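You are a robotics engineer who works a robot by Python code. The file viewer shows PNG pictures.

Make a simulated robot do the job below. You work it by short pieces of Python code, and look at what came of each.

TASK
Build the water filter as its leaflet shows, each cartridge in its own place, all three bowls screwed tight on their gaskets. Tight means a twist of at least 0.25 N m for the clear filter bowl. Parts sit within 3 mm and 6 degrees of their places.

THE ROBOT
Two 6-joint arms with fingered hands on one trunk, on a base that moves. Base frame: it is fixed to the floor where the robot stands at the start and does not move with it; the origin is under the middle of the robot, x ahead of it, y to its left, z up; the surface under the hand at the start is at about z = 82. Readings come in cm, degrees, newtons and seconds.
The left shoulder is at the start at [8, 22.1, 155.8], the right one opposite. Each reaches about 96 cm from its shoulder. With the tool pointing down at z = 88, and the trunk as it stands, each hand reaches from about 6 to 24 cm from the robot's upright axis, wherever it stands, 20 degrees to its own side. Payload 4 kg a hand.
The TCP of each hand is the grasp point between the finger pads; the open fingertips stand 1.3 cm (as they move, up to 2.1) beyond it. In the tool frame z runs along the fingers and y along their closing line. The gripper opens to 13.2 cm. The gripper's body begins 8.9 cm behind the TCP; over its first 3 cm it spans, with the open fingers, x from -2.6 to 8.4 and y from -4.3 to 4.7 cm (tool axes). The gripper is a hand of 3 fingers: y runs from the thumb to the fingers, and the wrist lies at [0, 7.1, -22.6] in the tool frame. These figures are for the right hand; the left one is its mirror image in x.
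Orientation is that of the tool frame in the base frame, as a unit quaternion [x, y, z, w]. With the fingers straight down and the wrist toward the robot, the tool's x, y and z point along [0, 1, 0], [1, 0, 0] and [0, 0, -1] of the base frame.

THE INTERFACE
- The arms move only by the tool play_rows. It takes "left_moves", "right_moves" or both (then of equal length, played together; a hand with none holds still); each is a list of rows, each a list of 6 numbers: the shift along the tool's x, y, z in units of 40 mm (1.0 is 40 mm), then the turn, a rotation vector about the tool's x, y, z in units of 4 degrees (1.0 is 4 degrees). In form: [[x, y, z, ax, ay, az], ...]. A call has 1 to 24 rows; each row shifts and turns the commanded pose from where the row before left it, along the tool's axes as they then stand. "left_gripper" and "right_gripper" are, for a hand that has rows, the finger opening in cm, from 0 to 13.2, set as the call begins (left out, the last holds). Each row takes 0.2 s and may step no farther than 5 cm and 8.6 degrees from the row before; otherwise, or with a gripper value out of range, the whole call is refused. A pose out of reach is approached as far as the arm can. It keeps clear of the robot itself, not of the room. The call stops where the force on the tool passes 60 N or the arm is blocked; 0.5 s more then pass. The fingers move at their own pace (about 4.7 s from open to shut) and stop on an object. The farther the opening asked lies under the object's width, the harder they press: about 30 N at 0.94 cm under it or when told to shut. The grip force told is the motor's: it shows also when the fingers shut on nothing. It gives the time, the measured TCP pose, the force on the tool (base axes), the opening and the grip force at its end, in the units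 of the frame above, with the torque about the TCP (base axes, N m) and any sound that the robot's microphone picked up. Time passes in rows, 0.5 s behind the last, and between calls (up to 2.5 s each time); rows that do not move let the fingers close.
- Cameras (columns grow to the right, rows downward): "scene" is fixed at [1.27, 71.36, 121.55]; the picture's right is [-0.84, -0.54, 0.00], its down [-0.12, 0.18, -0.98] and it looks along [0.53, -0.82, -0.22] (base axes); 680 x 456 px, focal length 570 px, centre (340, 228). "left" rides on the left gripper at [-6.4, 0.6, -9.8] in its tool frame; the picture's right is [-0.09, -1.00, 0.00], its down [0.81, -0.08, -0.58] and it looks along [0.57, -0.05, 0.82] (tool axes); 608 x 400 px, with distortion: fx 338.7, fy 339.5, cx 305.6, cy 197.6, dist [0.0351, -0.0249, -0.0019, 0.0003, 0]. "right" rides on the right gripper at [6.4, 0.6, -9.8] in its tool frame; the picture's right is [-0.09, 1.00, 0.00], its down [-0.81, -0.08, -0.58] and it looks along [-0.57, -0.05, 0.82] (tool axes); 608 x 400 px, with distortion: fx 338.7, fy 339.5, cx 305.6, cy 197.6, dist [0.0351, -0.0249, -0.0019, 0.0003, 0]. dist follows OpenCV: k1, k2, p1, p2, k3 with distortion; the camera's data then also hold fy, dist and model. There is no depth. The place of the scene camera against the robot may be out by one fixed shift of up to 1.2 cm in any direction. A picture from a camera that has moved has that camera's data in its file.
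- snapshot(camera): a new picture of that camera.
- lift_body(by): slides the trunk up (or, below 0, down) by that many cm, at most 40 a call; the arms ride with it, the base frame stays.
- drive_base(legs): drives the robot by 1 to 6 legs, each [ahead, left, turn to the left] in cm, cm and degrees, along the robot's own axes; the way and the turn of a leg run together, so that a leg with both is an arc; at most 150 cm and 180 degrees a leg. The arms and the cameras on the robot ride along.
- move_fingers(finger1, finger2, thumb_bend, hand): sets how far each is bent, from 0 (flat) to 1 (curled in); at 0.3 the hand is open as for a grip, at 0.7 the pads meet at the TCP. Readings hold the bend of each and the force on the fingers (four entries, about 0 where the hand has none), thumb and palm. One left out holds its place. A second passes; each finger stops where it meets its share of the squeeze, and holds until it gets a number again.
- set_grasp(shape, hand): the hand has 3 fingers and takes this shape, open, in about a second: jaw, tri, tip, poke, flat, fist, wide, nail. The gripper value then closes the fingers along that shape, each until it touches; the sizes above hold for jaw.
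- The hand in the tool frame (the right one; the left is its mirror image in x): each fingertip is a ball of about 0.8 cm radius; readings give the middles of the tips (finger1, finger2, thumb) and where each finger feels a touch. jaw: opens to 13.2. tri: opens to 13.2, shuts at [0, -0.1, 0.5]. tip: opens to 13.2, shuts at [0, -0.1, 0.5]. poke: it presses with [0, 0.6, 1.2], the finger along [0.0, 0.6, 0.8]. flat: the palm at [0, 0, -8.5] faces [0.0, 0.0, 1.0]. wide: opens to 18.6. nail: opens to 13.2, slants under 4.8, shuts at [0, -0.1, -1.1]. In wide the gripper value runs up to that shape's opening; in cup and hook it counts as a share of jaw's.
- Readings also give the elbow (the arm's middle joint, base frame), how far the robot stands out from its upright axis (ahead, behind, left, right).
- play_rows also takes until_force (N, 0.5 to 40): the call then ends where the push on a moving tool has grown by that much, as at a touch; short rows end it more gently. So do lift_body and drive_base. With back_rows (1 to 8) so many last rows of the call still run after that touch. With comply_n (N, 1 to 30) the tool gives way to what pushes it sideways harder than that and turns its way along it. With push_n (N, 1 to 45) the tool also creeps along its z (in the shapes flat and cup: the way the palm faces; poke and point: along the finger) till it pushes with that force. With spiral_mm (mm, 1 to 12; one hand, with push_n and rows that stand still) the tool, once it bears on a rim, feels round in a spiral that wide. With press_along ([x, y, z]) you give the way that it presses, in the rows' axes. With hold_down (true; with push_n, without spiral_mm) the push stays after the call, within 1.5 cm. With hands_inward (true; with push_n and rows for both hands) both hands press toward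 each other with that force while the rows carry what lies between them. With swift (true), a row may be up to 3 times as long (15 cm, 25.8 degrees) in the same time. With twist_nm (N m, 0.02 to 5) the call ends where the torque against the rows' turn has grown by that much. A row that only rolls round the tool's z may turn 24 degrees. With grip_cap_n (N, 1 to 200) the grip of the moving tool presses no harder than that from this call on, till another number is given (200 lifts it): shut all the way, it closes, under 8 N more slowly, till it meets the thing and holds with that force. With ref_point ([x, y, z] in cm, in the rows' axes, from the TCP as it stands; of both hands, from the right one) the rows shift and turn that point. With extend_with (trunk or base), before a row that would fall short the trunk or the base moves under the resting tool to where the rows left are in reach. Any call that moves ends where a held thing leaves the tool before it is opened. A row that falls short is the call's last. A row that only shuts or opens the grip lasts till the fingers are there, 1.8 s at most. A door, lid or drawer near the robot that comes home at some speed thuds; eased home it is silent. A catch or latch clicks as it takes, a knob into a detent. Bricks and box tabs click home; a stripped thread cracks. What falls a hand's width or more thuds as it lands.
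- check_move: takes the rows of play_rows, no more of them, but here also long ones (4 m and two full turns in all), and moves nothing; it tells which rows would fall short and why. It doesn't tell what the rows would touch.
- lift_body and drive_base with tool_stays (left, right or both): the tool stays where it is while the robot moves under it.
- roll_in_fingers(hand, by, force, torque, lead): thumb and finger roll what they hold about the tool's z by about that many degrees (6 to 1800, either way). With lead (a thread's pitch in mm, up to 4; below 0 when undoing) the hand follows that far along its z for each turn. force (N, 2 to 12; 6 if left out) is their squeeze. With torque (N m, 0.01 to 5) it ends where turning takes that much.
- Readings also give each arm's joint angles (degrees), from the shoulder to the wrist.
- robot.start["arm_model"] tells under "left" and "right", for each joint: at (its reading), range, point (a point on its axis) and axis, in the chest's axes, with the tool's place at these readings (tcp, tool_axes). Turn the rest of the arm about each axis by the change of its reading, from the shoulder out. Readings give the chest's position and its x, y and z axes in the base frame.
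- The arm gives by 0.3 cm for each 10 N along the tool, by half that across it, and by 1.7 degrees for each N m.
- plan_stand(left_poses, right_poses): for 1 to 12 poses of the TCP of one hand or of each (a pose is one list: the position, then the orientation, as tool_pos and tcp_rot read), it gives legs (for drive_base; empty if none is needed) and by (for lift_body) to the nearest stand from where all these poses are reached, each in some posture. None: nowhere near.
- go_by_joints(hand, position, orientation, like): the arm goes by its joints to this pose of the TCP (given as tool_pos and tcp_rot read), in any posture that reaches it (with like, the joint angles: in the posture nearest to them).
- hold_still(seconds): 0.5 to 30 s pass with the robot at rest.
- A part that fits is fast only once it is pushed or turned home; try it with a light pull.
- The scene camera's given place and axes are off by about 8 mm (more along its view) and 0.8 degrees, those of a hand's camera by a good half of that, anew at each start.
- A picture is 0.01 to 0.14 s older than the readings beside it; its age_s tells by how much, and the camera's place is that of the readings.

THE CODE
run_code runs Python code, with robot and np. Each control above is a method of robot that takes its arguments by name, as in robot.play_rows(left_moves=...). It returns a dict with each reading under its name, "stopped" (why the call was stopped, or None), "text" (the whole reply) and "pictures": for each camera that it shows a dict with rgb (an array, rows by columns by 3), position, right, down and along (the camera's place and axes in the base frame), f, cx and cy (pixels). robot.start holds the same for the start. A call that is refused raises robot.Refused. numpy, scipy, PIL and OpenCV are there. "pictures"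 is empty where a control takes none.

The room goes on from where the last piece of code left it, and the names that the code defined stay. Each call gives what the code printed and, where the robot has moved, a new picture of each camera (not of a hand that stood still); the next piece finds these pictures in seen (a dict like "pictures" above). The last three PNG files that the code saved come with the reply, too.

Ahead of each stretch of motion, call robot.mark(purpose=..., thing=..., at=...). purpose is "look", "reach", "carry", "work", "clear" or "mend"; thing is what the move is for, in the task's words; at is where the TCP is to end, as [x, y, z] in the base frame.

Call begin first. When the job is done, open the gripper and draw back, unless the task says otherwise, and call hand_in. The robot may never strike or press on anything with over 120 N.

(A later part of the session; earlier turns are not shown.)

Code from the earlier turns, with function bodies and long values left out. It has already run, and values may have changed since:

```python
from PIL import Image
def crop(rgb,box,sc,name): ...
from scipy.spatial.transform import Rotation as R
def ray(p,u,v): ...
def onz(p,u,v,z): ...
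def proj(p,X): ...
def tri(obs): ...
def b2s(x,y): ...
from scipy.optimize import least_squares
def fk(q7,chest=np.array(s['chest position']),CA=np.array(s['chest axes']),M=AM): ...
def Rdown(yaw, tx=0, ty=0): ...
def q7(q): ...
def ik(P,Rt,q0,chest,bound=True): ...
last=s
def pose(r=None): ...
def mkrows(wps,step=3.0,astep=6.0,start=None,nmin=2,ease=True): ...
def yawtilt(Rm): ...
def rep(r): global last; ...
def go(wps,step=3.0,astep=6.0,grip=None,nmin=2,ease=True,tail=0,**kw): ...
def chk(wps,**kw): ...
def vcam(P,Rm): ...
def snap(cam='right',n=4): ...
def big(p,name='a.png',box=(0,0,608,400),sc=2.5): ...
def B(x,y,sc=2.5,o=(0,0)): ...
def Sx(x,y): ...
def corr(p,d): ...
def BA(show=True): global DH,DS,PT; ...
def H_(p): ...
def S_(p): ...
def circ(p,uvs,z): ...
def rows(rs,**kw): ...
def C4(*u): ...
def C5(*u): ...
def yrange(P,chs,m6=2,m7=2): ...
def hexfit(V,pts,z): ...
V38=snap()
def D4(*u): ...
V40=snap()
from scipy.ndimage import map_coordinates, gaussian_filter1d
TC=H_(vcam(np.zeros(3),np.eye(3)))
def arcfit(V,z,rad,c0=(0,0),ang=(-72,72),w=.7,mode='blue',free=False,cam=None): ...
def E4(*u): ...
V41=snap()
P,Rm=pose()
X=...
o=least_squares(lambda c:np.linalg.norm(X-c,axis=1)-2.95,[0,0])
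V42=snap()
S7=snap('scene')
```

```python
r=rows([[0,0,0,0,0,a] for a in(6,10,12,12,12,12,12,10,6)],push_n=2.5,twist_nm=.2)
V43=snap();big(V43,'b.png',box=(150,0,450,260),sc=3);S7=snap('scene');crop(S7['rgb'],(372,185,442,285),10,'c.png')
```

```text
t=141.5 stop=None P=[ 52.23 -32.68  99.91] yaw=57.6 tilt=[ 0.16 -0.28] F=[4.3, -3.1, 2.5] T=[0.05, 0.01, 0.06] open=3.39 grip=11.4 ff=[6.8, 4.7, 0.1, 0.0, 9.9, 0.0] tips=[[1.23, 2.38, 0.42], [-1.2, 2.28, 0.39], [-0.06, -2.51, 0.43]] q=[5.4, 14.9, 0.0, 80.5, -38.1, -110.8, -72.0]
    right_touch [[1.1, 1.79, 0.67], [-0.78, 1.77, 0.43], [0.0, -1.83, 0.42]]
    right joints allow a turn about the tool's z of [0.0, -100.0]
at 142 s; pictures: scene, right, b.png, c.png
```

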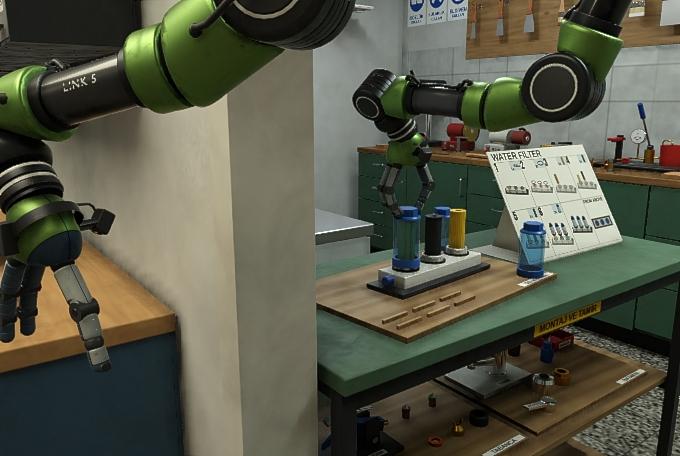

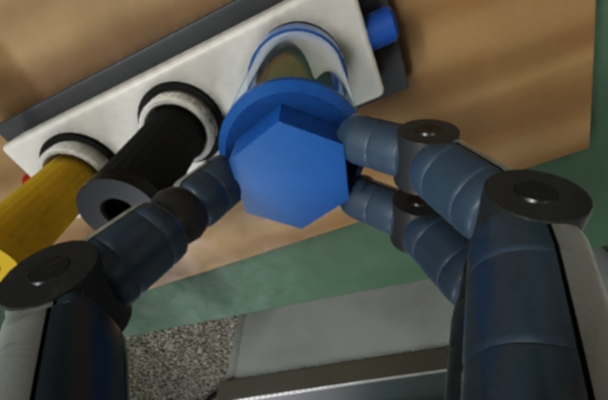

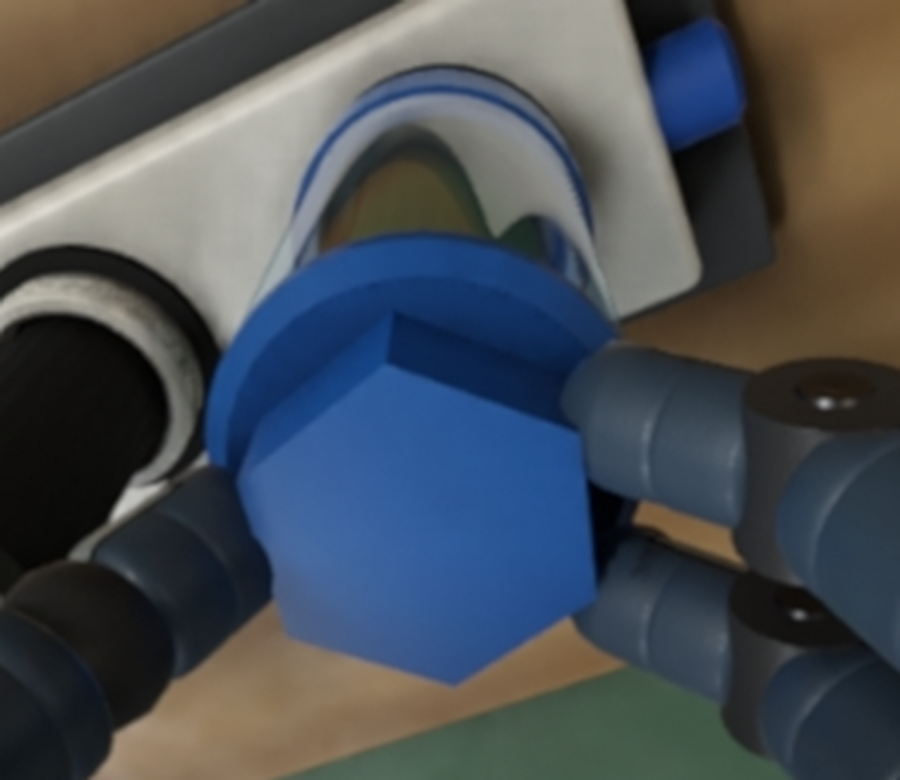

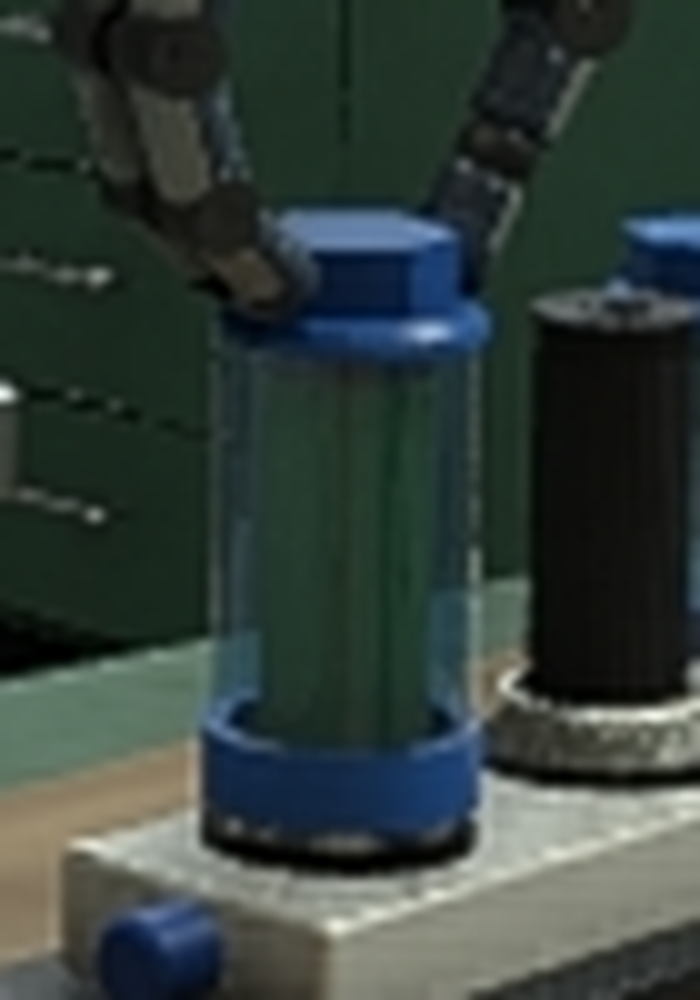

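```python
def rewind(C,z,yaw,op=5.0):
    rs=[[0.]*6]+mkrows([(np.r_[C,z],Rdown(yaw))],step=1,astep=8.0)
    return rep(robot.play_rows(right_moves=rs,right_gripper=op))
def stroke(deg=90,cap=11,tw=.2,lead=.4):
    r=rows([[0,0,0]],grip=2.3,grip_cap_n=cap)
    pr=np.array([5,9,11,12,12,12,11,9,5.]);pr*=deg/pr.sum()
    return rows([[0,0,lead*a/360,0,0,a] for a in pr],twist_nm=tw)
ims=[];hs=[]
def log(box=(372,185,442,285)):
    ims.append(Image.fromarray(snap('scene')['rgb']).crop(box).resize((490,700),Image.LANCZOS))
    hs.append(Image.fromarray(snap(n=1)['rgb']).crop((170,0,430,260)).resize((490,490),Image.LANCZOS))
def showlog():
    W=Image.new('RGB',(490*len(ims),1190))
    for i,(a,b) in enumerate(zip(ims,hs)): W.paste(a,(490*i,0));W.paste(b,(490*i,700))
    W.save('c.png');ims.clear();hs.clear()
C1=np.array([52.25,-32.62]);z=99.92
for k in range(2):
    rewind(C1,z,149)
    r=stroke();z-=.1;log()
    if r['stopped']: break
showlog()
```

```text
t=146.6 stop=None P=[ 52.08 -32.55  99.71] yaw=149.2 tilt=[-0.55 -0.18] F=[-0.1, 0.1, 0.0] T=[-0.01, 0.02, 0.02] open=4.96 grip=0.1 ff=[0.0, 0.0, 0.0, 0.0, 0.0, 0.0] tips=[[1.17, 3.3, 0.4], [-1.2, 3.32, 0.55], [0.02, -3.44, 0.37]] q=[10.4, 0.4, 0.0, 98.3, -14.5, -61.6, -157.0]
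    right joints allow a turn about the tool's z of [100.0, -10.0]
t=147.8 stop=None P=[ 52.13 -32.55  99.72] yaw=149.2 tilt=[-0.65 -0.24] F=[2.2, -1.1, 1.0] T=[0.12, 0.18, 0.01] open=3.79 grip=11.0 ff=[3.5, 4.0, 0.1, 0.0, 9.7, 0.1] tips=[[1.22, 2.55, 0.37], [-1.2, 2.39, 0.43], [-0.05, -2.68, 0.42]] q=[10.5, 0.5, 0.0, 98.3, -14.2, -61.8, -157.1]
    left_mean force [-0.21, 0.07, -0.02]
    right_mean force [1.13, -0.63, 0.5]
    right_touch [[0.7, 2.53, 1.38], [-0.69, 2.37, 1.39], [0.14, -2.08, 0.42]]
    right joints allow a turn about the tool's z of [100.0, -10.0]
t=150.1 stop=None P=[ 52.17 -32.86  99.76] yaw=59.3 tilt=[-0.75 -0.15] F=[3.9, -4.7, 0.6] T=[0.21, -0.18, 0.06] open=3.73 grip=10.9 ff=[4.9, 4.2, 0.0, 0.0, 9.6, 0.0] tips=[[1.14, 2.38, 0.43], [-1.27, 2.43, 0.48], [0.02, -2.85, 0.38]] q=[5.7, 14.5, 0.0, 81.0, -37.6, -109.7, -73.5]
    right_touch [[0.75, 2.42, 1.41], [-0.73, 2.33, 1.4], [-0.05, -2.09, 0.33]]
    right joints allow a turn about the tool's z of [10.0, -100.0]
t=155.3 stop=None P=[ 52.19 -32.26  99.89] yaw=148.8 tilt=[-0.66  0.94] F=[-0.1, 0.4, -1.0] T=[-0.06, 0.01, 0.04] open=4.97 grip=0.0 ff=[0.0, 0.1, 0.0, 0.0, 0.0, 0.0] tips=[[1.17, 3.28, 0.57], [-1.18, 3.29, 0.62], [-0.02, -3.47, 0.38]] q=[9.6, 0.8, 0.0, 98.0, -16.0, -62.4, -155.8]
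    right joints allow a turn about the tool's z of [100.0, -10.0]
t=157.0 stop=None P=[ 52.18 -32.25  99.93] yaw=148.8 tilt=[-0.56  1.  ] F=[0.9, -2.3, 3.8] T=[0.05, 0.1, 0.01] open=3.22 grip=6.6 ff=[4.1, 2.7, 0.0, 0.0, 8.4, 0.0] tips=[[1.27, 2.34, 0.57], [-1.24, 2.33, 0.51], [0.0, -2.62, 0.4]] q=[9.5, 0.8, 0.0, 98.0, -16.1, -62.5, -155.7]
    left_mean force [0.06, -0.09, 0.1]
    right_mean force [0.57, -0.64, 1.16]
    right_touch [[0.69, 2.37, 1.4], [-0.66, 2.18, 1.37], [0.0, -1.95, 0.56]]
    right joints allow a turn about the tool's z of [100.0, -10.0]
t=159.2 stop=None P=[ 52.44 -32.63  99.71] yaw=59.4 tilt=[0.25 0.05] F=[6.3, -8.9, 1.8] T=[0.16, -0.15, 0.06] open=3.33 grip=11.3 ff=[5.5, 4.5, 0.0, 0.1, 13.8, 0.0] tips=[[1.24, 2.26, 0.52], [-1.27, 2.06, 0.46], [0.02, -2.69, 0.38]] q=[5.0, 15.1, 0.0, 79.9, -38.4, -110.1, -73.2]
    right_touch [[0.64, 2.2, 1.48], [-0.76, 2.09, 1.32], [0.03, -2.13, 0.43]]
    right joints allow a turn about the tool's z of [10.0, -100.0]
at 159 s; pictures: scene, c.png
```

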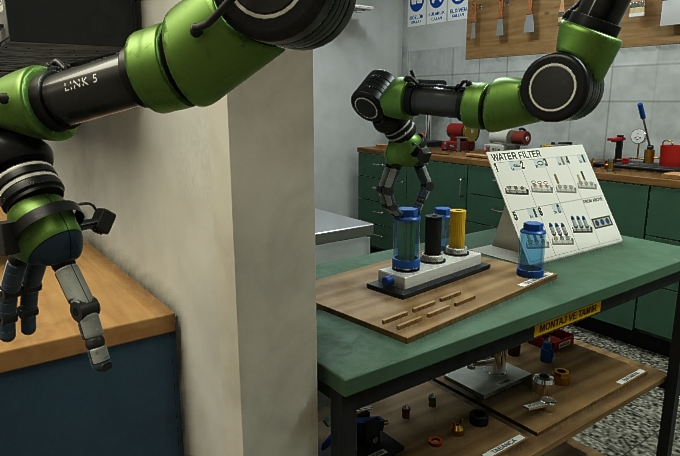

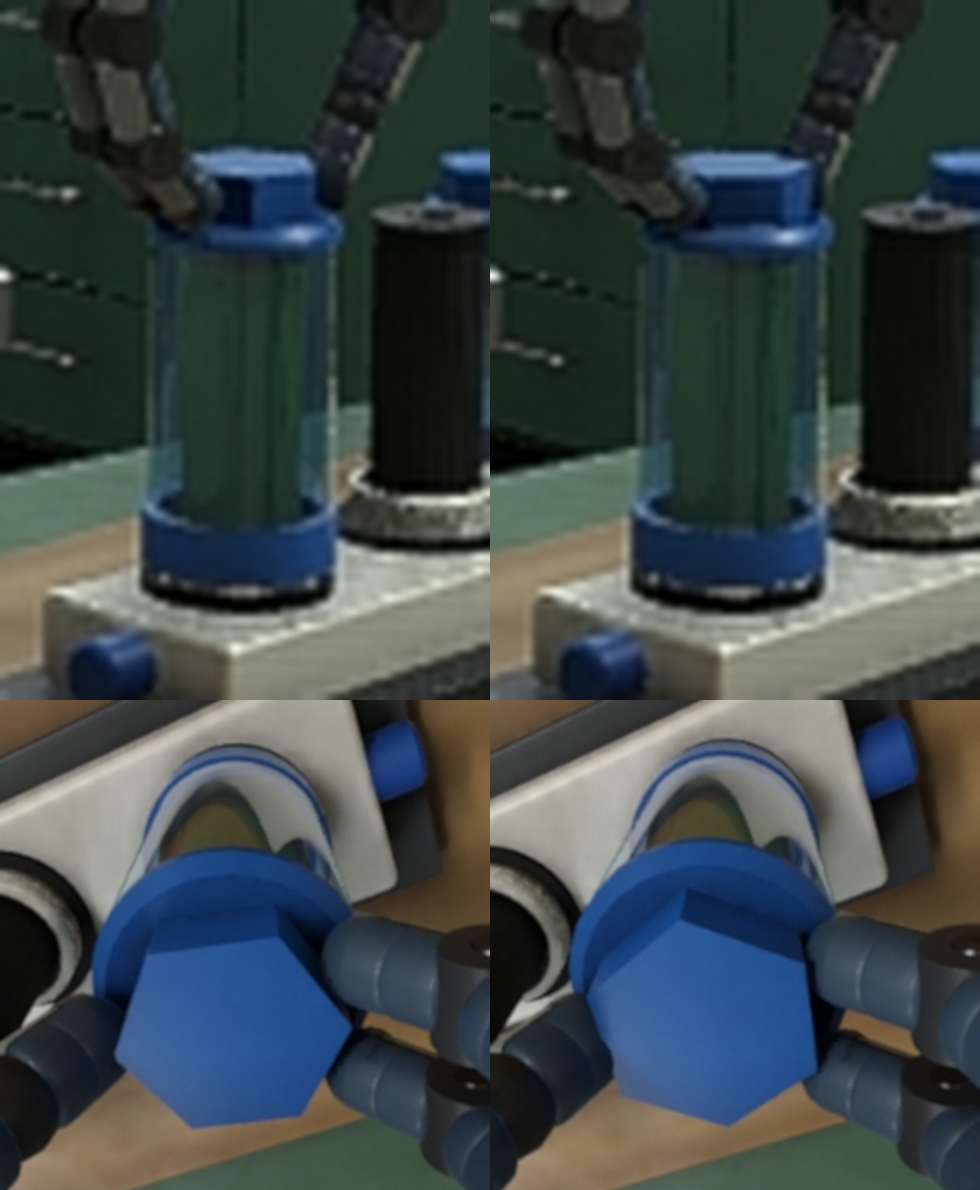

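```python
V44=snap();big(V44,'b.png',box=(150,0,450,260),sc=4)
S44=snap('scene',8)
def hextool(pts):
    # pts: pixel vertices in order; returns centre in the tool frame and flat angle
    def f(x,sg): 
        a=x[3]+sg*np.pi/3*np.arange(len(pts))
        return (proj(TC,np.c_[x[0]+2.075*np.cos(a),x[1]+2.075*np.sin(a),np.full(len(pts),x[2])])-np.array(pts)).ravel()
    o=min([least_squares(f,[0,0,0,a],args=(sg,)) for sg in(1,-1) for a in(0,2,4)],key=lambda o:o.cost)
    return o.x[:3],round((np.degrees(o.x[3])+30)%60-30,1),np.abs(o.fun).max().round(2)
print('V38',hextool([D4(*u) for u in[(524,414),(775,520),(785,738),(590,846),(370,769),(317,562)]]))
print('V43',hextool([B(*u,3,(150,0)) for u in[(388,363),(580,432),(596,602),(456,687),(286,637),(238,483)]]))
print('V44',hextool([B(u[0]-490,u[1]-700,490/260,(170,0)) for u in[(681,918),(806,960),(816,1068),(729,1126),(619,1098),(588,1000)]]))
print(last['text'])
```

```text
V38 (array([-0.06,  0.17, -0.07]), np.float64(-0.6), np.float64(0.48))
V43 (array([ 0.03,  0.22, -0.07]), np.float64(-3.5), np.float64(0.79))
V44 (array([ 0.23,  0.04, -0.15]), np.float64(-4.6), np.float64(1.88))
t: 159.2
left_tool_pos: [56.95, 39.79, 96.85]
left_tcp_rot: [0.707, 0.708, -0.001, -0.002]
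left_ft_force: [0.4, 0.4, 0.7]
left_torque: [-0.04, -0.02, 0.01]
left_opening: 13.17
left_grip_force: 0.1
left_shape: jaw
left_bend: [0.3, 0.3, 0.3]
left_finger forces: [0.0, 0.0, 0.0, 0.0, 0.0, 0.0]
left_fingertips: [[-1.21, 7.4, 0.41], [1.23, 7.38, 0.53], [-0.03, -7.51, 0.43]]
left_joint angles: [17.8, 37.6, 0.0, 39.3, -12.5, -115.0, -19.1]
left_elbow: [32.9, 30.21, 131.16]
right_tool_pos: [52.44, -32.63, 99.71]
right_tcp_rot: [0.264, 0.965, -0.002, -0.001]
right_ft_force: [6.3, -8.9, 1.8]
right_torque: [0.16, -0.15, 0.06]
right_opening: 3.33
right_grip_force: 11.3
right_shape: jaw
right_bend: [0.61, 0.62, 0.59]
right_finger forces: [5.5, 4.5, 0.0, 0.1, 13.8, 0.0]
right_fingertips: [[1.24, 2.26, 0.52], [-1.27, 2.06, 0.46], [0.02, -2.69, 0.38]]
right_touch: [[0.64, 2.2, 1.48], [-0.76, 2.09, 1.32], [0.03, -2.13, 0.43]]
right_joint angles: [5.0, 15.1, 0.0, 79.9, -38.4, -110.1, -73.2]
right_elbow: [21.43, -23.63, 123.2]
right joints allow a turn about the tool's z of: [10.0, -100.0]
trunk travel left (down, up): [-83.7, 0.3]
robot x, y, heading: [0.25, 0.03, 0.0]
stands out: [70.3, 29.0, 44.7, 38.9]
chest position: [0.67, -0.24, 158.41]
chest axes: [[1.0, -0.0002, -0.004], [0.0002, 1.0, 0.0012], [0.004, -0.0012, 1.0]]
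at 159 s; pictures: b.png
```

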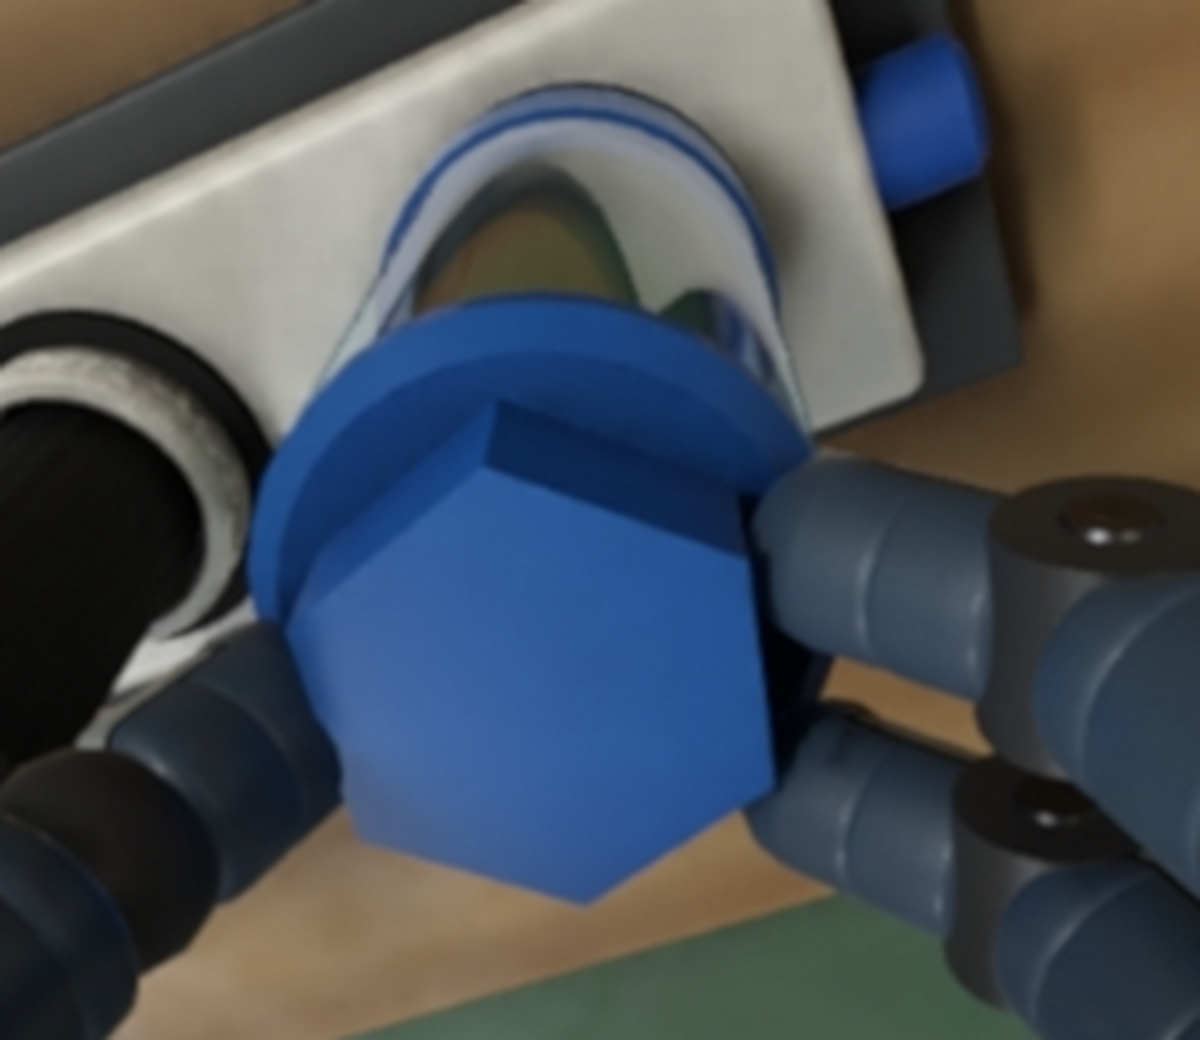

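```python
from scipy.ndimage import shift as ndshift
def vshift(A,Bm,box):
    a=A['rgb'].astype(float);b=Bm['rgb'].astype(float);x0,y0,x1,y1=box;best=[]
    for d in np.arange(-1,5,.05):
        aa=ndshift(a[y0-8:y1+8,x0:x1],(d,0,0),order=3,mode='nearest')[8:-8];best.append((((aa-b[y0:y1,x0:x1])**2).mean(),d))
    return round(min(best)[1],2)
print('px',vshift(S7,S44,(393,254,420,264)),vshift(S7,S44,(404,218,421,226)))
def rewind(C,z,yaw,op=5.0):
    rows([[0,0,0]],grip=op)
    P,Rm=pose();y0,_=yawtilt(Rm)
    Ra=Rdown(y0+7)
    first=np.r_[Rm.T@(np.r_[C,z]-P),np.degrees(R.from_matrix(Rm.T@Ra).as_rotvec())]
    rest=yaw-y0-7
    pr=np.array([13,16,17,16,13,8.]) if rest>60 else np.array([13,16,15,9.]);pr*=rest/pr.sum()
    return rows([first]+[[0,0,0,0,0,-a] for a in pr])
def stroke(deg=90,cap=11,tw=.2,lead=.3,ref=(.2,-.07,0),pr=(5,9,11,12,12,12,11,9,5.)):
    r=rows([[0,0,0]],grip=2.3,grip_cap_n=cap)
    pr=np.array(pr,float);pr*=deg/pr.sum()
    return rows([[0,0,lead*a/360,0,0,a] for a in pr],twist_nm=tw,ref_point=list(ref))
C1=np.array([52.2,-32.55]);z=99.95
for k in range(2):
    rewind(C1,z,150)
    r=stroke();z-=.07;log()
    print('px since S44',vshift(S44,snap('scene'),(393,254,420,264)))
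    if r['stopped']: break
showlog()
```

```text
px 0.5 0.55
t=161.8 stop=None P=[ 52.41 -32.67  99.76] yaw=59.5 tilt=[-0.08  0.14] F=[0.8, 0.2, -0.3] T=[-0.02, 0.01, -0.05] open=4.97 grip=0.0 ff=[0.0, 0.0, 0.0, 0.0, 0.0, 0.1] tips=[[1.22, 3.26, 0.52], [-1.25, 3.34, 0.51], [0.0, -3.41, 0.43]] q=[5.5, 15.1, 0.0, 80.0, -38.0, -109.8, -73.4]
    left_mean force [0.17, -0.21, -0.14]
    right_mean force [0.35, -0.88, -0.17]
    right joints allow a turn about the tool's z of [10.0, -100.0]
t=163.8 stop=None P=[ 51.88 -32.2   99.85] yaw=149.6 tilt=[-0.2   0.81] F=[-0.6, -1.1, 0.6] T=[-0.02, -0.01, 0.02] open=4.96 grip=0.1 ff=[0.0, 0.0, 0.0, 0.1, 0.1, 0.0] tips=[[1.22, 3.26, 0.52], [-1.25, 3.34, 0.51], [0.0, -3.41, 0.43]] q=[9.5, 0.1, 0.0, 98.8, -15.7, -62.0, -156.5]
    right joints allow a turn about the tool's z of [100.0, -10.0]
t=165.0 stop=None P=[ 52.21 -32.18  99.68] yaw=149.6 tilt=[-0.3   0.75] F=[6.4, -1.8, 0.2] T=[0.04, 0.1, 0.06] open=3.61 grip=11.3 ff=[4.2, 0.3, 0.0, 0.0, 9.5, 0.0] tips=[[1.18, 2.45, 0.43], [-1.22, 1.97, 0.24], [0.02, -2.73, 0.48]] q=[9.6, 0.3, 0.0, 98.5, -15.5, -61.9, -156.6]
    left_mean force [-0.03, 0.1, 0.03]
    right_mean force [3.21, -1.04, -0.24]
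    right_touch [[0.72, 2.21, 1.03], [-0.71, 1.33, 0.27], [0.28, -2.14, 0.4]]
    right joints allow a turn about the tool's z of [100.0, -10.0]
t=167.2 stop=None P=[ 52.47 -32.69  99.7 ] yaw=59.6 tilt=[0.5 0.1] F=[6.9, -9.5, 1.8] T=[0.13, -0.15, 0.06] open=3.56 grip=10.9 ff=[6.0, 1.5, 0.0, 0.0, 11.8, 0.0] tips=[[1.17, 2.43, 0.52], [-1.26, 1.89, 0.36], [0.02, -2.73, 0.48]] q=[5.1, 14.9, 0.0, 80.1, -38.7, -109.9, -73.5]
    right_touch [[0.73, 2.31, 1.31], [-0.78, 1.38, 0.22], [0.21, -2.11, 0.39]]
    right joints allow a turn about the tool's z of [10.0, -100.0]
px since S44 0.3
t=169.7 stop=None P=[ 52.29 -32.82  99.77] yaw=59.7 tilt=[0. 0.] F=[-1.0, 0.1, -0.1] T=[0.02, 0.01, 0.01] open=4.99 grip=0.1 ff=[0.1, 0.0, 0.0, 0.1, 0.0, 0.0] tips=[[1.23, 3.26, 0.51], [-1.12, 3.18, 0.52], [-0.05, -3.37, 0.44]] q=[5.5, 14.9, 0.0, 80.3, -38.3, -109.4, -73.8]
    left_mean force [-0.08, 0.22, 0.04]
    right_mean force [0.14, -0.89, -0.58]
    right joints allow a turn about the tool's z of [10.0, -100.0]
t=171.6 stop=None P=[ 51.98 -31.99  99.82] yaw=149.8 tilt=[-0.47  1.05] F=[0.3, -0.3, -0.3] T=[0.02, 0.0, 0.0] open=5.03 grip=0.1 ff=[0.0, 0.0, 0.1, 0.1, 0.0, 0.0] tips=[[1.23, 3.26, 0.51], [-1.16, 3.31, 0.44], [0.01, -3.57, 0.4]] q=[9.4, 0.4, 0.0, 98.5, -15.5, -62.3, -156.8]
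    right joints allow a turn about the tool's z of [100.0, -10.0]
t=172.9 stop=None P=[ 52.07 -32.18  99.87] yaw=149.7 tilt=[-0.51  0.89] F=[3.9, -2.3, 0.7] T=[0.01, 0.01, 0.0] open=3.51 grip=11.3 ff=[3.1, 1.1, 0.1, 0.1, 9.4, 0.1] tips=[[1.17, 2.21, 0.37], [-1.26, 2.04, 0.38], [0.05, -2.58, 0.26]] q=[9.5, 0.5, 0.0, 98.4, -15.5, -62.2, -156.7]
    left_mean force [0.19, -0.17, 0.16]
    right_mean force [2.42, -1.24, -0.14]
    right_touch [[1.02, 1.7, 0.46], [-0.63, 1.68, 0.34], [0.02, -1.93, 0.23]]
    right joints allow a turn about the tool's z of [100.0, -10.0]
t=175.2 stop=None P=[ 52.48 -32.64  99.69] yaw=60.0 tilt=[0.92 0.35] F=[4.6, -8.4, 1.2] T=[0.06, -0.05, 0.05] open=3.35 grip=11.2 ff=[4.9, 2.3, 0.0, 0.0, 10.8, 0.0] tips=[[1.24, 2.18, 0.46], [-1.26, 2.04, 0.38], [0.03, -2.56, 0.46]] q=[5.0, 15.3, 0.0, 79.5, -38.9, -109.9, -73.8]
    right_touch [[1.03, 1.69, 0.69], [-0.57, 1.63, 0.35], [0.0, -1.99, 0.32]]
    right joints allow a turn about the tool's z of [10.0, -100.0]
px since S44 0.5
at 175 s; pictures: scene, c.png
```

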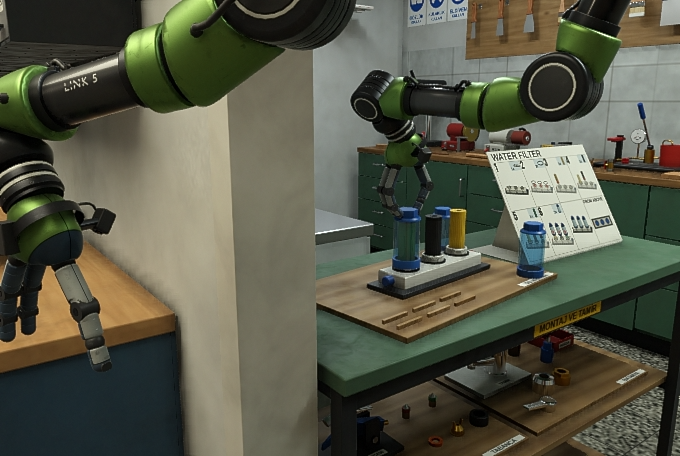

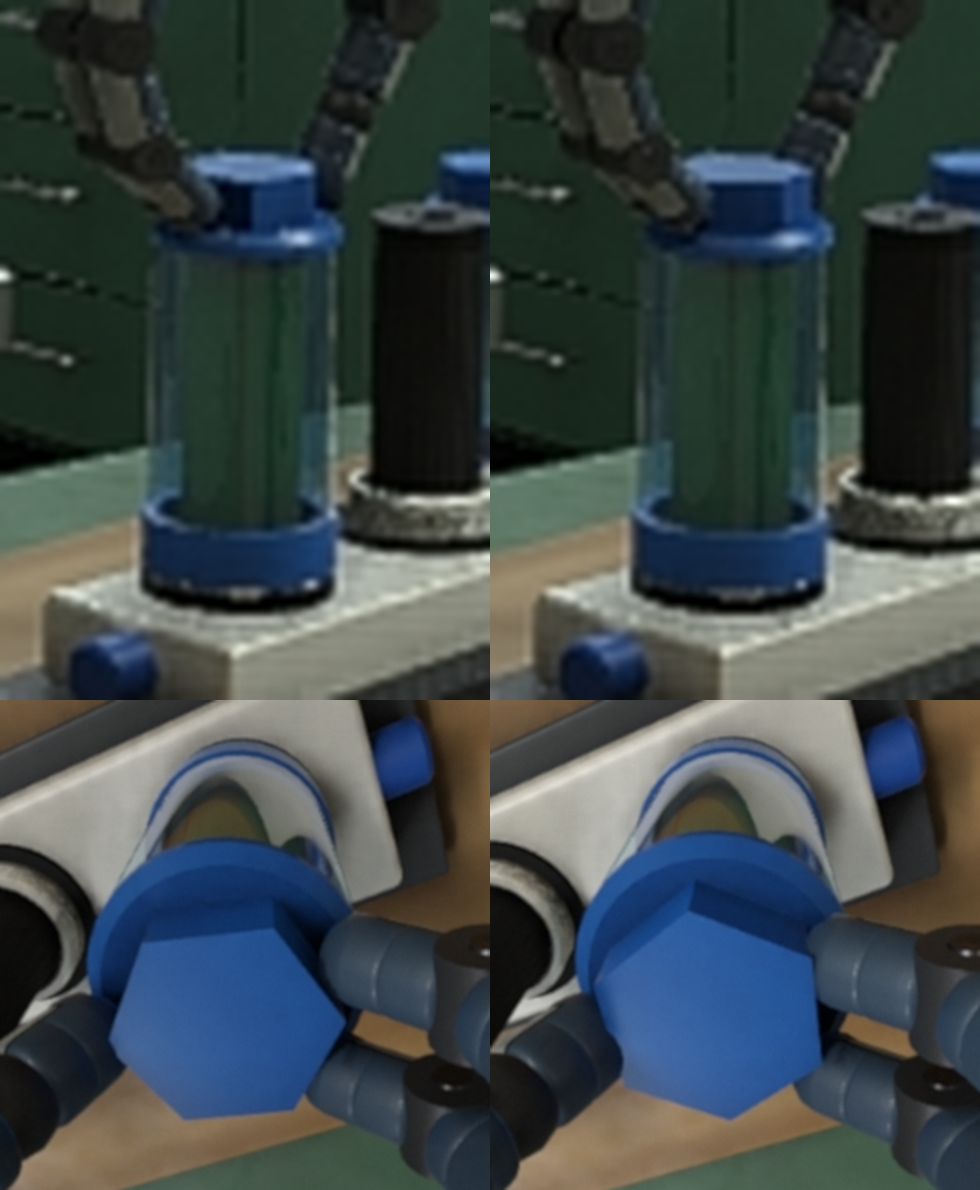

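```python
REF=np.array([.12,-.04,0])
free=(np.array([51.98,-31.99,99.82]),Rdown(149.8,-.47,1.05))
def rewind(C,z,deg=90,op=5.0,gain=.8,dzdone=.06):
    # back along the last stroke, plus a correction taken from the last free pose
    global free
    Pf,Rf=free;P,Rm=pose()
    dP=gain*(np.r_[C,z]-(Pf-[0,0,dzdone]));w=gain*np.degrees(np.cross(Rf[:,2],[0,0,-1]))
    pr=np.array([13,16,17,16,13,8.]) if deg>65 else np.array([13,16,15,9.]) if deg>35 else np.array([1,1.]);pr*=(deg-4)/pr.sum()
    first=np.r_[Rm.T@dP,Rm.T@w]/3
    r=rows([first,first,first+[0,0,0,0,0,-4]]+[[0,0,0,0,0,-a] for a in pr],grip=op,ref_point=list(REF))
    free=pose();return r
def stroke(deg=90,cap=11,tw=.2,lead=.24,pr=(5,9,11,12,12,12,11,9,5.)):
    r=rows([[0,0,0]],grip=2.3,grip_cap_n=cap)
    pr=np.array(pr,float);pr*=deg/pr.sum()
    return rows([[0,0,lead*a/360,0,0,a] for a in pr],twist_nm=tw,ref_point=list(REF))
z=99.82
for k in range(2):
    rewind(C1,z,gain=1 if k==0 else .7)
    r=stroke();z-=.06;log()
    print('px since S44',vshift(S44,snap('scene'),(393,254,420,264)))
    if r['stopped']: break
showlog()
```

```text
t=177.5 stop=None P=[ 52.2  -32.77  99.87] yaw=149.6 tilt=[-0.14 -0.21] F=[-0.3, -0.1, -0.1] T=[-0.03, -0.01, -0.03] open=4.96 grip=0.1 ff=[0.1, 0.0, 0.0, 0.0, 0.0, 0.0] tips=[[1.24, 3.3, 0.59], [-1.12, 3.28, 0.55], [0.01, -3.3, 0.47]] q=[10.8, 0.5, 0.0, 98.4, -14.0, -61.2, -157.8]
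    right joints allow a turn about the tool's z of [100.0, -10.0]
t=178.9 stop=None P=[ 52.19 -32.76  99.83] yaw=149.3 tilt=[-0.2  -0.11] F=[0.3, 0.9, 0.7] T=[0.03, 0.04, -0.04] open=3.37 grip=11.0 ff=[4.5, 4.9, 0.1, 0.0, 8.9, 0.1] tips=[[1.12, 2.43, 0.5], [-1.2, 2.39, 0.53], [-0.08, -2.38, 0.31]] q=[10.8, 0.6, 0.0, 98.2, -14.1, -61.2, -157.6]
    left_mean force [0.06, -0.14, -0.12]
    right_mean force [0.03, 0.16, 0.27]
    right_touch [[0.76, 1.96, 0.47], [-0.87, 1.91, 0.51], [-0.12, -1.75, 0.34]]
    right joints allow a turn about the tool's z of [100.0, -10.0]
t=181.1 stop=None P=[ 52.23 -32.95  99.84] yaw=60.1 tilt=[-0.08  0.14] F=[-8.9, 1.4, 2.2] T=[0.01, 0.05, 0.08] open=3.32 grip=11.2 ff=[6.6, 3.4, 0.0, 0.0, 11.8, 0.0] tips=[[1.12, 2.43, 0.5], [-1.23, 2.27, 0.54], [0.03, -2.49, 0.4]] q=[5.8, 14.9, 0.0, 80.1, -38.2, -109.2, -74.3]
    right_touch [[0.75, 1.93, 0.47], [-0.87, 1.84, 0.52], [-0.15, -1.94, 0.45]]
    right joints allow a turn about the tool's z of [10.0, -100.0]
px since S44 0.4
t=184.0 stop=None P=[ 52.33 -32.66  99.81] yaw=149.7 tilt=[ 0.07 -0.36] F=[-0.2, 0.4, -0.2] T=[0.0, -0.05, 0.02] open=5.02 grip=0.0 ff=[0.0, 0.1, 0.0, 0.0, 0.0, 0.0] tips=[[1.23, 3.33, 0.52], [-1.22, 3.17, 0.46], [0.01, -3.34, 0.44]] q=[10.7, 0.4, 0.0, 98.3, -14.0, -60.8, -157.8]
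    right joints allow a turn about the tool's z of [100.0, -10.0]
t=185.2 stop=None P=[ 52.22 -32.59  99.81] yaw=149.8 tilt=[ 0.13 -0.45] F=[-1.6, 1.9, 0.6] T=[0.01, 0.0, -0.04] open=3.51 grip=10.9 ff=[4.7, 4.4, 0.1, 0.1, 6.9, 0.1] tips=[[1.17, 2.46, 0.46], [-1.18, 2.51, 0.48], [0.01, -2.29, 0.35]] q=[10.7, 0.3, 0.0, 98.3, -13.8, -60.8, -157.8]
    left_mean force [-0.04, -0.01, 0.0]
    right_mean force [-1.26, 1.2, 0.08]
    right_touch [[1.12, 1.89, 0.49], [-0.66, 2.05, 0.54], [0.1, -1.72, 0.34]]
    right joints allow a turn about the tool's z of [100.0, -10.0]
t=187.5 stop=None P=[ 52.15 -32.78  99.77] yaw=59.5 tilt=[0.25 0.05] F=[-4.8, -1.1, 1.0] T=[-0.01, 0.01, 0.04] open=3.31 grip=11.7 ff=[4.5, 1.8, 0.1, 0.0, 9.2, 0.0] tips=[[1.23, 2.41, 0.52], [-1.27, 2.23, 0.54], [0.0, -2.38, 0.31]] q=[5.5, 15.0, 0.0, 79.9, -38.4, -109.5, -73.6]
    right_touch [[1.12, 1.82, 0.48], [-0.56, 1.81, 0.46], [0.15, -1.82, 0.28]]
    right joints allow a turn about the tool's z of [10.0, -100.0]
px since S44 0.85
at 187 s; pictures: scene, c.png
```

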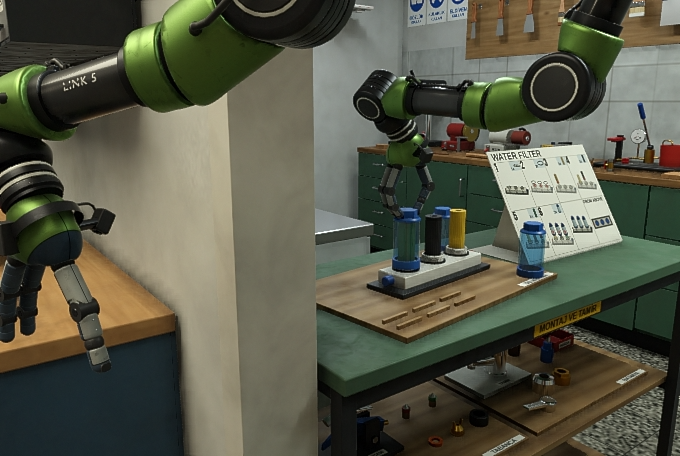

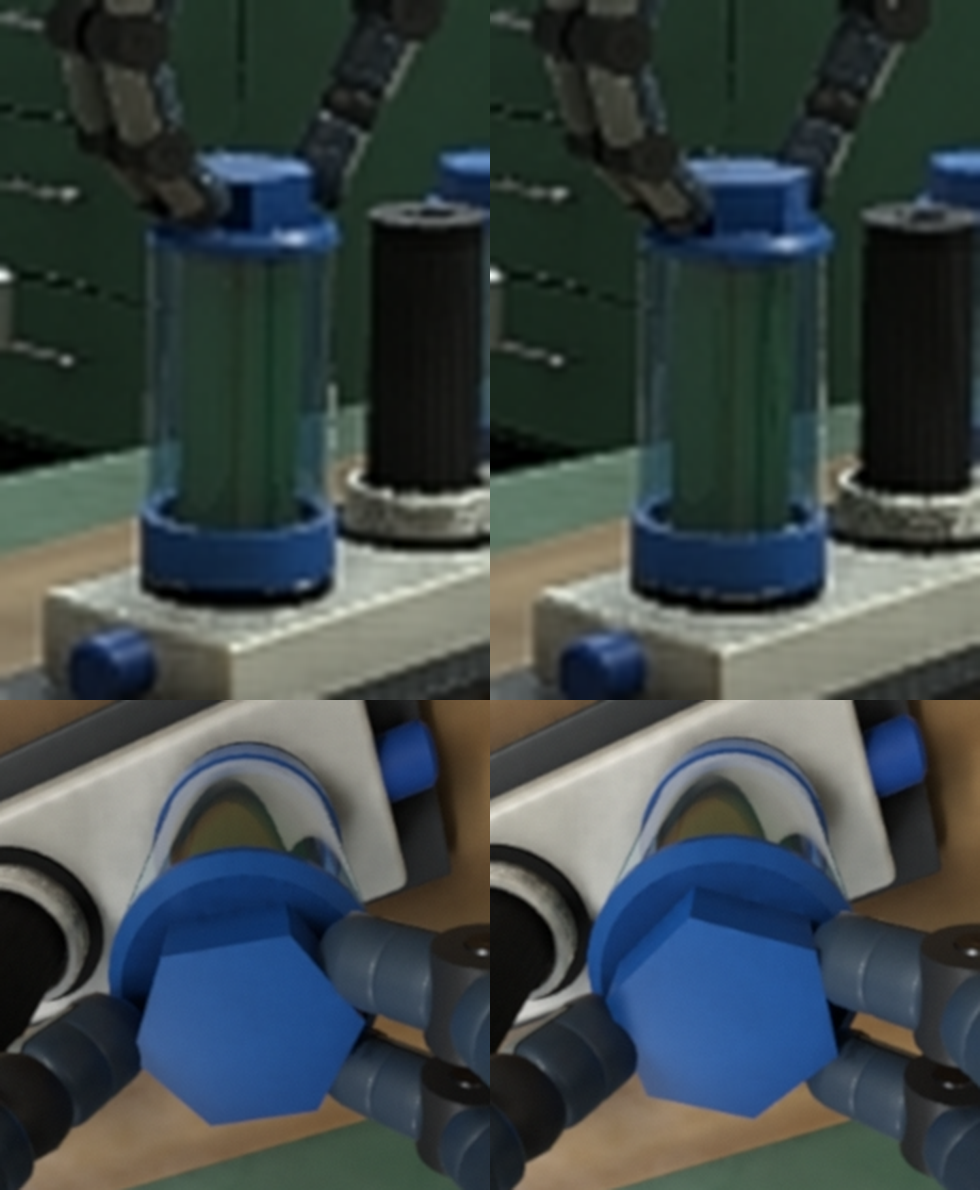

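```python
from scipy.optimize import minimize
from scipy.ndimage import gaussian_filter
def hexauto(V,z0=0.):
    im=np.log(V['rgb'].astype(float)+25);im=np.stack([gaussian_filter(im[...,k],.8) for k in range(3)])
    t=np.linspace(.1,.9,9)[None,:,None]
    def sc(x,w=1.5):
        a=np.radians(x[3])+np.pi/3*np.arange(7)
        v=proj(TC,np.c_[x[0]+2.075*np.cos(a),x[1]+2.075*np.sin(a),np.full(7,x[2])])
        e=v[1:]-v[:-1];n=np.c_[e[:,1],-e[:,0]]/np.linalg.norm(e,axis=1)[:,None]
        p=v[:-1,None]+t*e[:,None];A=(p+w*n[:,None]).reshape(-1,2);Bq=(p-w*n[:,None]).reshape(-1,2)
        d=sum((map_coordinates(im[k],[A[:,1],A[:,0]],order=1)-map_coordinates(im[k],[Bq[:,1],Bq[:,0]],order=1))**2 for k in range(3))
        return -np.tanh(np.sqrt(d)/.25).mean()
    cand=sorted([(sc([x,y,z0,a],3),x,y,a) for x in(-.3,-.15,0,.15,.3) for y in(-.3,-.15,0,.15,.3,.45) for a in range(-30,30,4)])[:6]
    best=None
    for _,x,y,a in cand:
        x0=np.array([x,y,z0,a],float)
        o=minimize(sc,x0,method='Nelder-Mead',options=dict(initial_simplex=np.r_[[x0],x0+np.diag([.08,.08,.15,2])],xatol=.01,fatol=1e-4))
        if best is None or o.fun<best.fun: best=o
    x=best.x;return x[:3],round(-((x[3]+30)%60-30),1),round(-best.fun,2)   # lag: flats' normal yaw minus tool yaw
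print(hexauto(V38),hexauto(V43),hexauto(V44),hexauto(snap(n=2)))
REF=np.array([.12,.04,0]);C1=np.array([52.22,-32.6])
for k in range(3):
    lag=hexauto(snap(n=2))[1];l30=(lag+15)%30-15;deg=90+float(np.clip(l30,-5,4))
    rewind(C1,z,deg=deg,gain=.5)
    r=stroke(deg=yawtilt(pose()[1])[0]-58);z-=.055;log()
    print('px since S44',vshift(S44,snap('scene'),(393,254,420,264)),hexauto(snap(n=2)))
    if r['stopped'] or r['right_torque'][2]>.14: break
showlog()
```

```text
(array([-0.05,  0.16, -0.08]), np.float64(0.5), np.float64(0.95)) (array([ 0.01,  0.21, -0.02]), np.float64(3.6), np.float64(0.96)) (array([ 0.21,  0.04, -0.11]), np.float64(3.7), np.float64(0.96)) (array([0.16, 0.36, 0.13]), np.float64(9.8), np.float64(0.91))
t=190.6 stop=None P=[ 52.49 -32.58  99.6 ] yaw=153.8 tilt=[-0.06  0.1 ] F=[0.3, -0.3, -0.3] T=[-0.01, 0.01, 0.01] open=5.04 grip=0.1 ff=[0.0, 0.0, 0.0, 0.0, 0.1, 0.0] tips=[[1.15, 3.19, 0.51], [-1.24, 3.39, 0.46], [-0.03, -3.41, 0.34]] q=[11.0, 0.5, 0.0, 97.9, -11.3, -59.9, -162.5]
    right joints allow a turn about the tool's z of [100.0, 0.0]
t=191.8 stop=None P=[ 52.46 -32.45  99.66] yaw=153.6 tilt=[-0.28  0.23] F=[0.1, 1.4, 0.3] T=[0.05, 0.07, 0.02] open=3.46 grip=7.2 ff=[4.4, 1.7, 0.0, 0.0, 5.6, 0.0] tips=[[1.16, 2.76, 0.45], [-1.19, 2.41, 0.39], [0.0, -2.5, 0.4]] q=[11.1, 0.6, 0.0, 97.9, -11.2, -60.2, -162.4]
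    left_mean force [-0.04, -0.17, 0.03]
    right_mean force [-0.49, -0.1, 0.92]
    right_touch [[0.71, 2.61, 1.29], [-0.89, 1.81, 0.37], [0.15, -1.79, 0.38]]
    right joints allow a turn about the tool's z of [100.0, 0.0]
t=194.1 stop=None P=[ 52.2  -32.93  99.51] yaw=58.1 tilt=[ 0.11 -0.03] F=[-2.4, -0.6, 1.3] T=[0.17, -0.06, 0.08] open=3.5 grip=11.4 ff=[7.3, 2.1, 0.0, 0.1, 10.8, 0.0] tips=[[1.19, 2.58, 0.54], [-1.26, 2.18, 0.47], [0.03, -2.61, 0.35]] q=[5.8, 15.1, 0.0, 79.5, -38.0, -110.1, -72.3]
    right_touch [[0.74, 2.45, 1.32], [-0.89, 1.61, 0.41], [0.07, -1.88, 0.44]]
    right joints allow a turn about the tool's z of [10.0, -100.0]
px since S44 1.15 (array([ 0.16,  0.45, -0.04]), np.float64(-24.9), np.float64(0.98))
t=197.3 stop=None P=[ 52.01 -32.39  99.71] yaw=152.0 tilt=[ 0.12 -0.2 ] F=[0.1, -0.2, 0.0] T=[-0.01, -0.01, -0.02] open=4.97 grip=0.1 ff=[0.1, 0.0, 0.0, 0.0, 0.0, 0.0] tips=[[1.25, 3.29, 0.56], [-1.17, 3.35, 0.59], [-0.06, -3.39, 0.35]] q=[10.9, 0.1, 0.0, 98.4, -12.4, -60.1, -160.3]
    right joints allow a turn about the tool's z of [100.0, 0.0]
t=198.5 stop=None P=[ 52.17 -32.5   99.68] yaw=151.8 tilt=[-0.14 -0.22] F=[-0.8, 1.8, 0.8] T=[0.04, 0.05, -0.02] open=3.44 grip=10.4 ff=[4.9, 4.5, 0.1, 0.1, 7.8, 0.0] tips=[[1.2, 2.4, 0.5], [-1.25, 2.35, 0.53], [-0.01, -2.39, 0.28]] q=[10.9, 0.1, 0.0, 98.3, -12.4, -60.2, -160.1]
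    left_mean force [0.09, -0.08, 0.05]
    right_mean force [-0.93, 0.65, 0.04]
    right_touch [[1.04, 1.89, 0.59], [-0.77, 1.95, 0.7], [-0.02, -1.64, 0.34]]
    right joints allow a turn about the tool's z of [100.0, 0.0]
t=200.8 stop=None P=[ 52.28 -32.86  99.48] yaw=57.7 tilt=[-0.1  -0.33] F=[-0.5, -0.4, 0.4] T=[0.04, -0.01, 0.01] open=3.38 grip=11.4 ff=[5.8, 4.0, 0.0, 0.0, 9.6, 0.0] tips=[[1.23, 2.35, 0.47], [-1.25, 2.35, 0.53], [-0.01, -2.39, 0.28]] q=[5.7, 14.9, 0.0, 79.9, -37.8, -110.1, -71.9]
    right_touch [[1.04, 1.88, 0.65], [-0.82, 1.91, 0.5], [0.02, -1.8, 0.31]]
    right joints allow a turn about the tool's z of [10.0, -100.0]
px since S44 1.35 (array([0.05, 0.36, 0.07]), np.float64(2.7), np.float64(0.96))
t=204.0 stop=None P=[ 52.31 -32.75  99.73] yaw=150.7 tilt=[-0.06  0.1 ] F=[-0.2, 0.6, -0.1] T=[0.02, 0.05, 0.03] open=5.02 grip=0.1 ff=[0.1, 0.0, 0.1, 0.0, 0.0, 0.1] tips=[[1.16, 3.31, 0.48], [-1.18, 3.26, 0.51], [0.0, -3.22, 0.32]] q=[10.8, 0.7, 0.0, 97.7, -13.6, -60.5, -158.9]
    right joints allow a turn about the tool's z of [100.0, -10.0]
t=205.2 stop=None P=[ 52.32 -32.7   99.56] yaw=150.7 tilt=[-0.26 -0.02] F=[-0.7, 0.0, 0.4] T=[0.09, 0.11, 0.01] open=3.53 grip=10.5 ff=[3.5, 4.7, 0.0, 0.1, 7.1, 0.0] tips=[[1.22, 2.52, 0.55], [-1.21, 2.61, 0.55], [-0.08, -2.57, 0.23]] q=[10.8, 0.7, 0.0, 97.7, -13.5, -60.7, -158.8]
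    left_mean force [-0.12, -0.06, 0.14]
    right_mean force [-0.78, 0.44, 0.61]
    right_touch [[0.88, 1.9, 0.48], [-0.65, 2.54, 1.51], [0.14, -1.8, 0.26]]
    right joints allow a turn about the tool's z of [100.0, -10.0]
t=207.6 stop=None P=[ 52.01 -33.02  99.47] yaw=57.7 tilt=[ 0.52 -0.27] F=[-7.9, 1.5, 2.9] T=[0.05, 0.02, 0.09] open=3.37 grip=10.6 ff=[7.2, 3.5, 0.0, 0.0, 11.1, 0.1] tips=[[1.2, 2.53, 0.51], [-1.19, 2.26, 0.56], [-0.01, -2.45, 0.36]] q=[5.6, 15.2, 0.0, 79.1, -38.3, -110.2, -71.7]
    right_touch [[0.85, 1.99, 0.6], [-0.74, 1.89, 0.67], [0.24, -1.93, 0.24]]
    right joints allow a turn about the tool's z of [10.0, -100.0]
px since S44 1.55 (array([0.03, 0.51, 0.03]), np.float64(-29.6), np.float64(0.96))
at 208 s; pictures: scene, c.png
```

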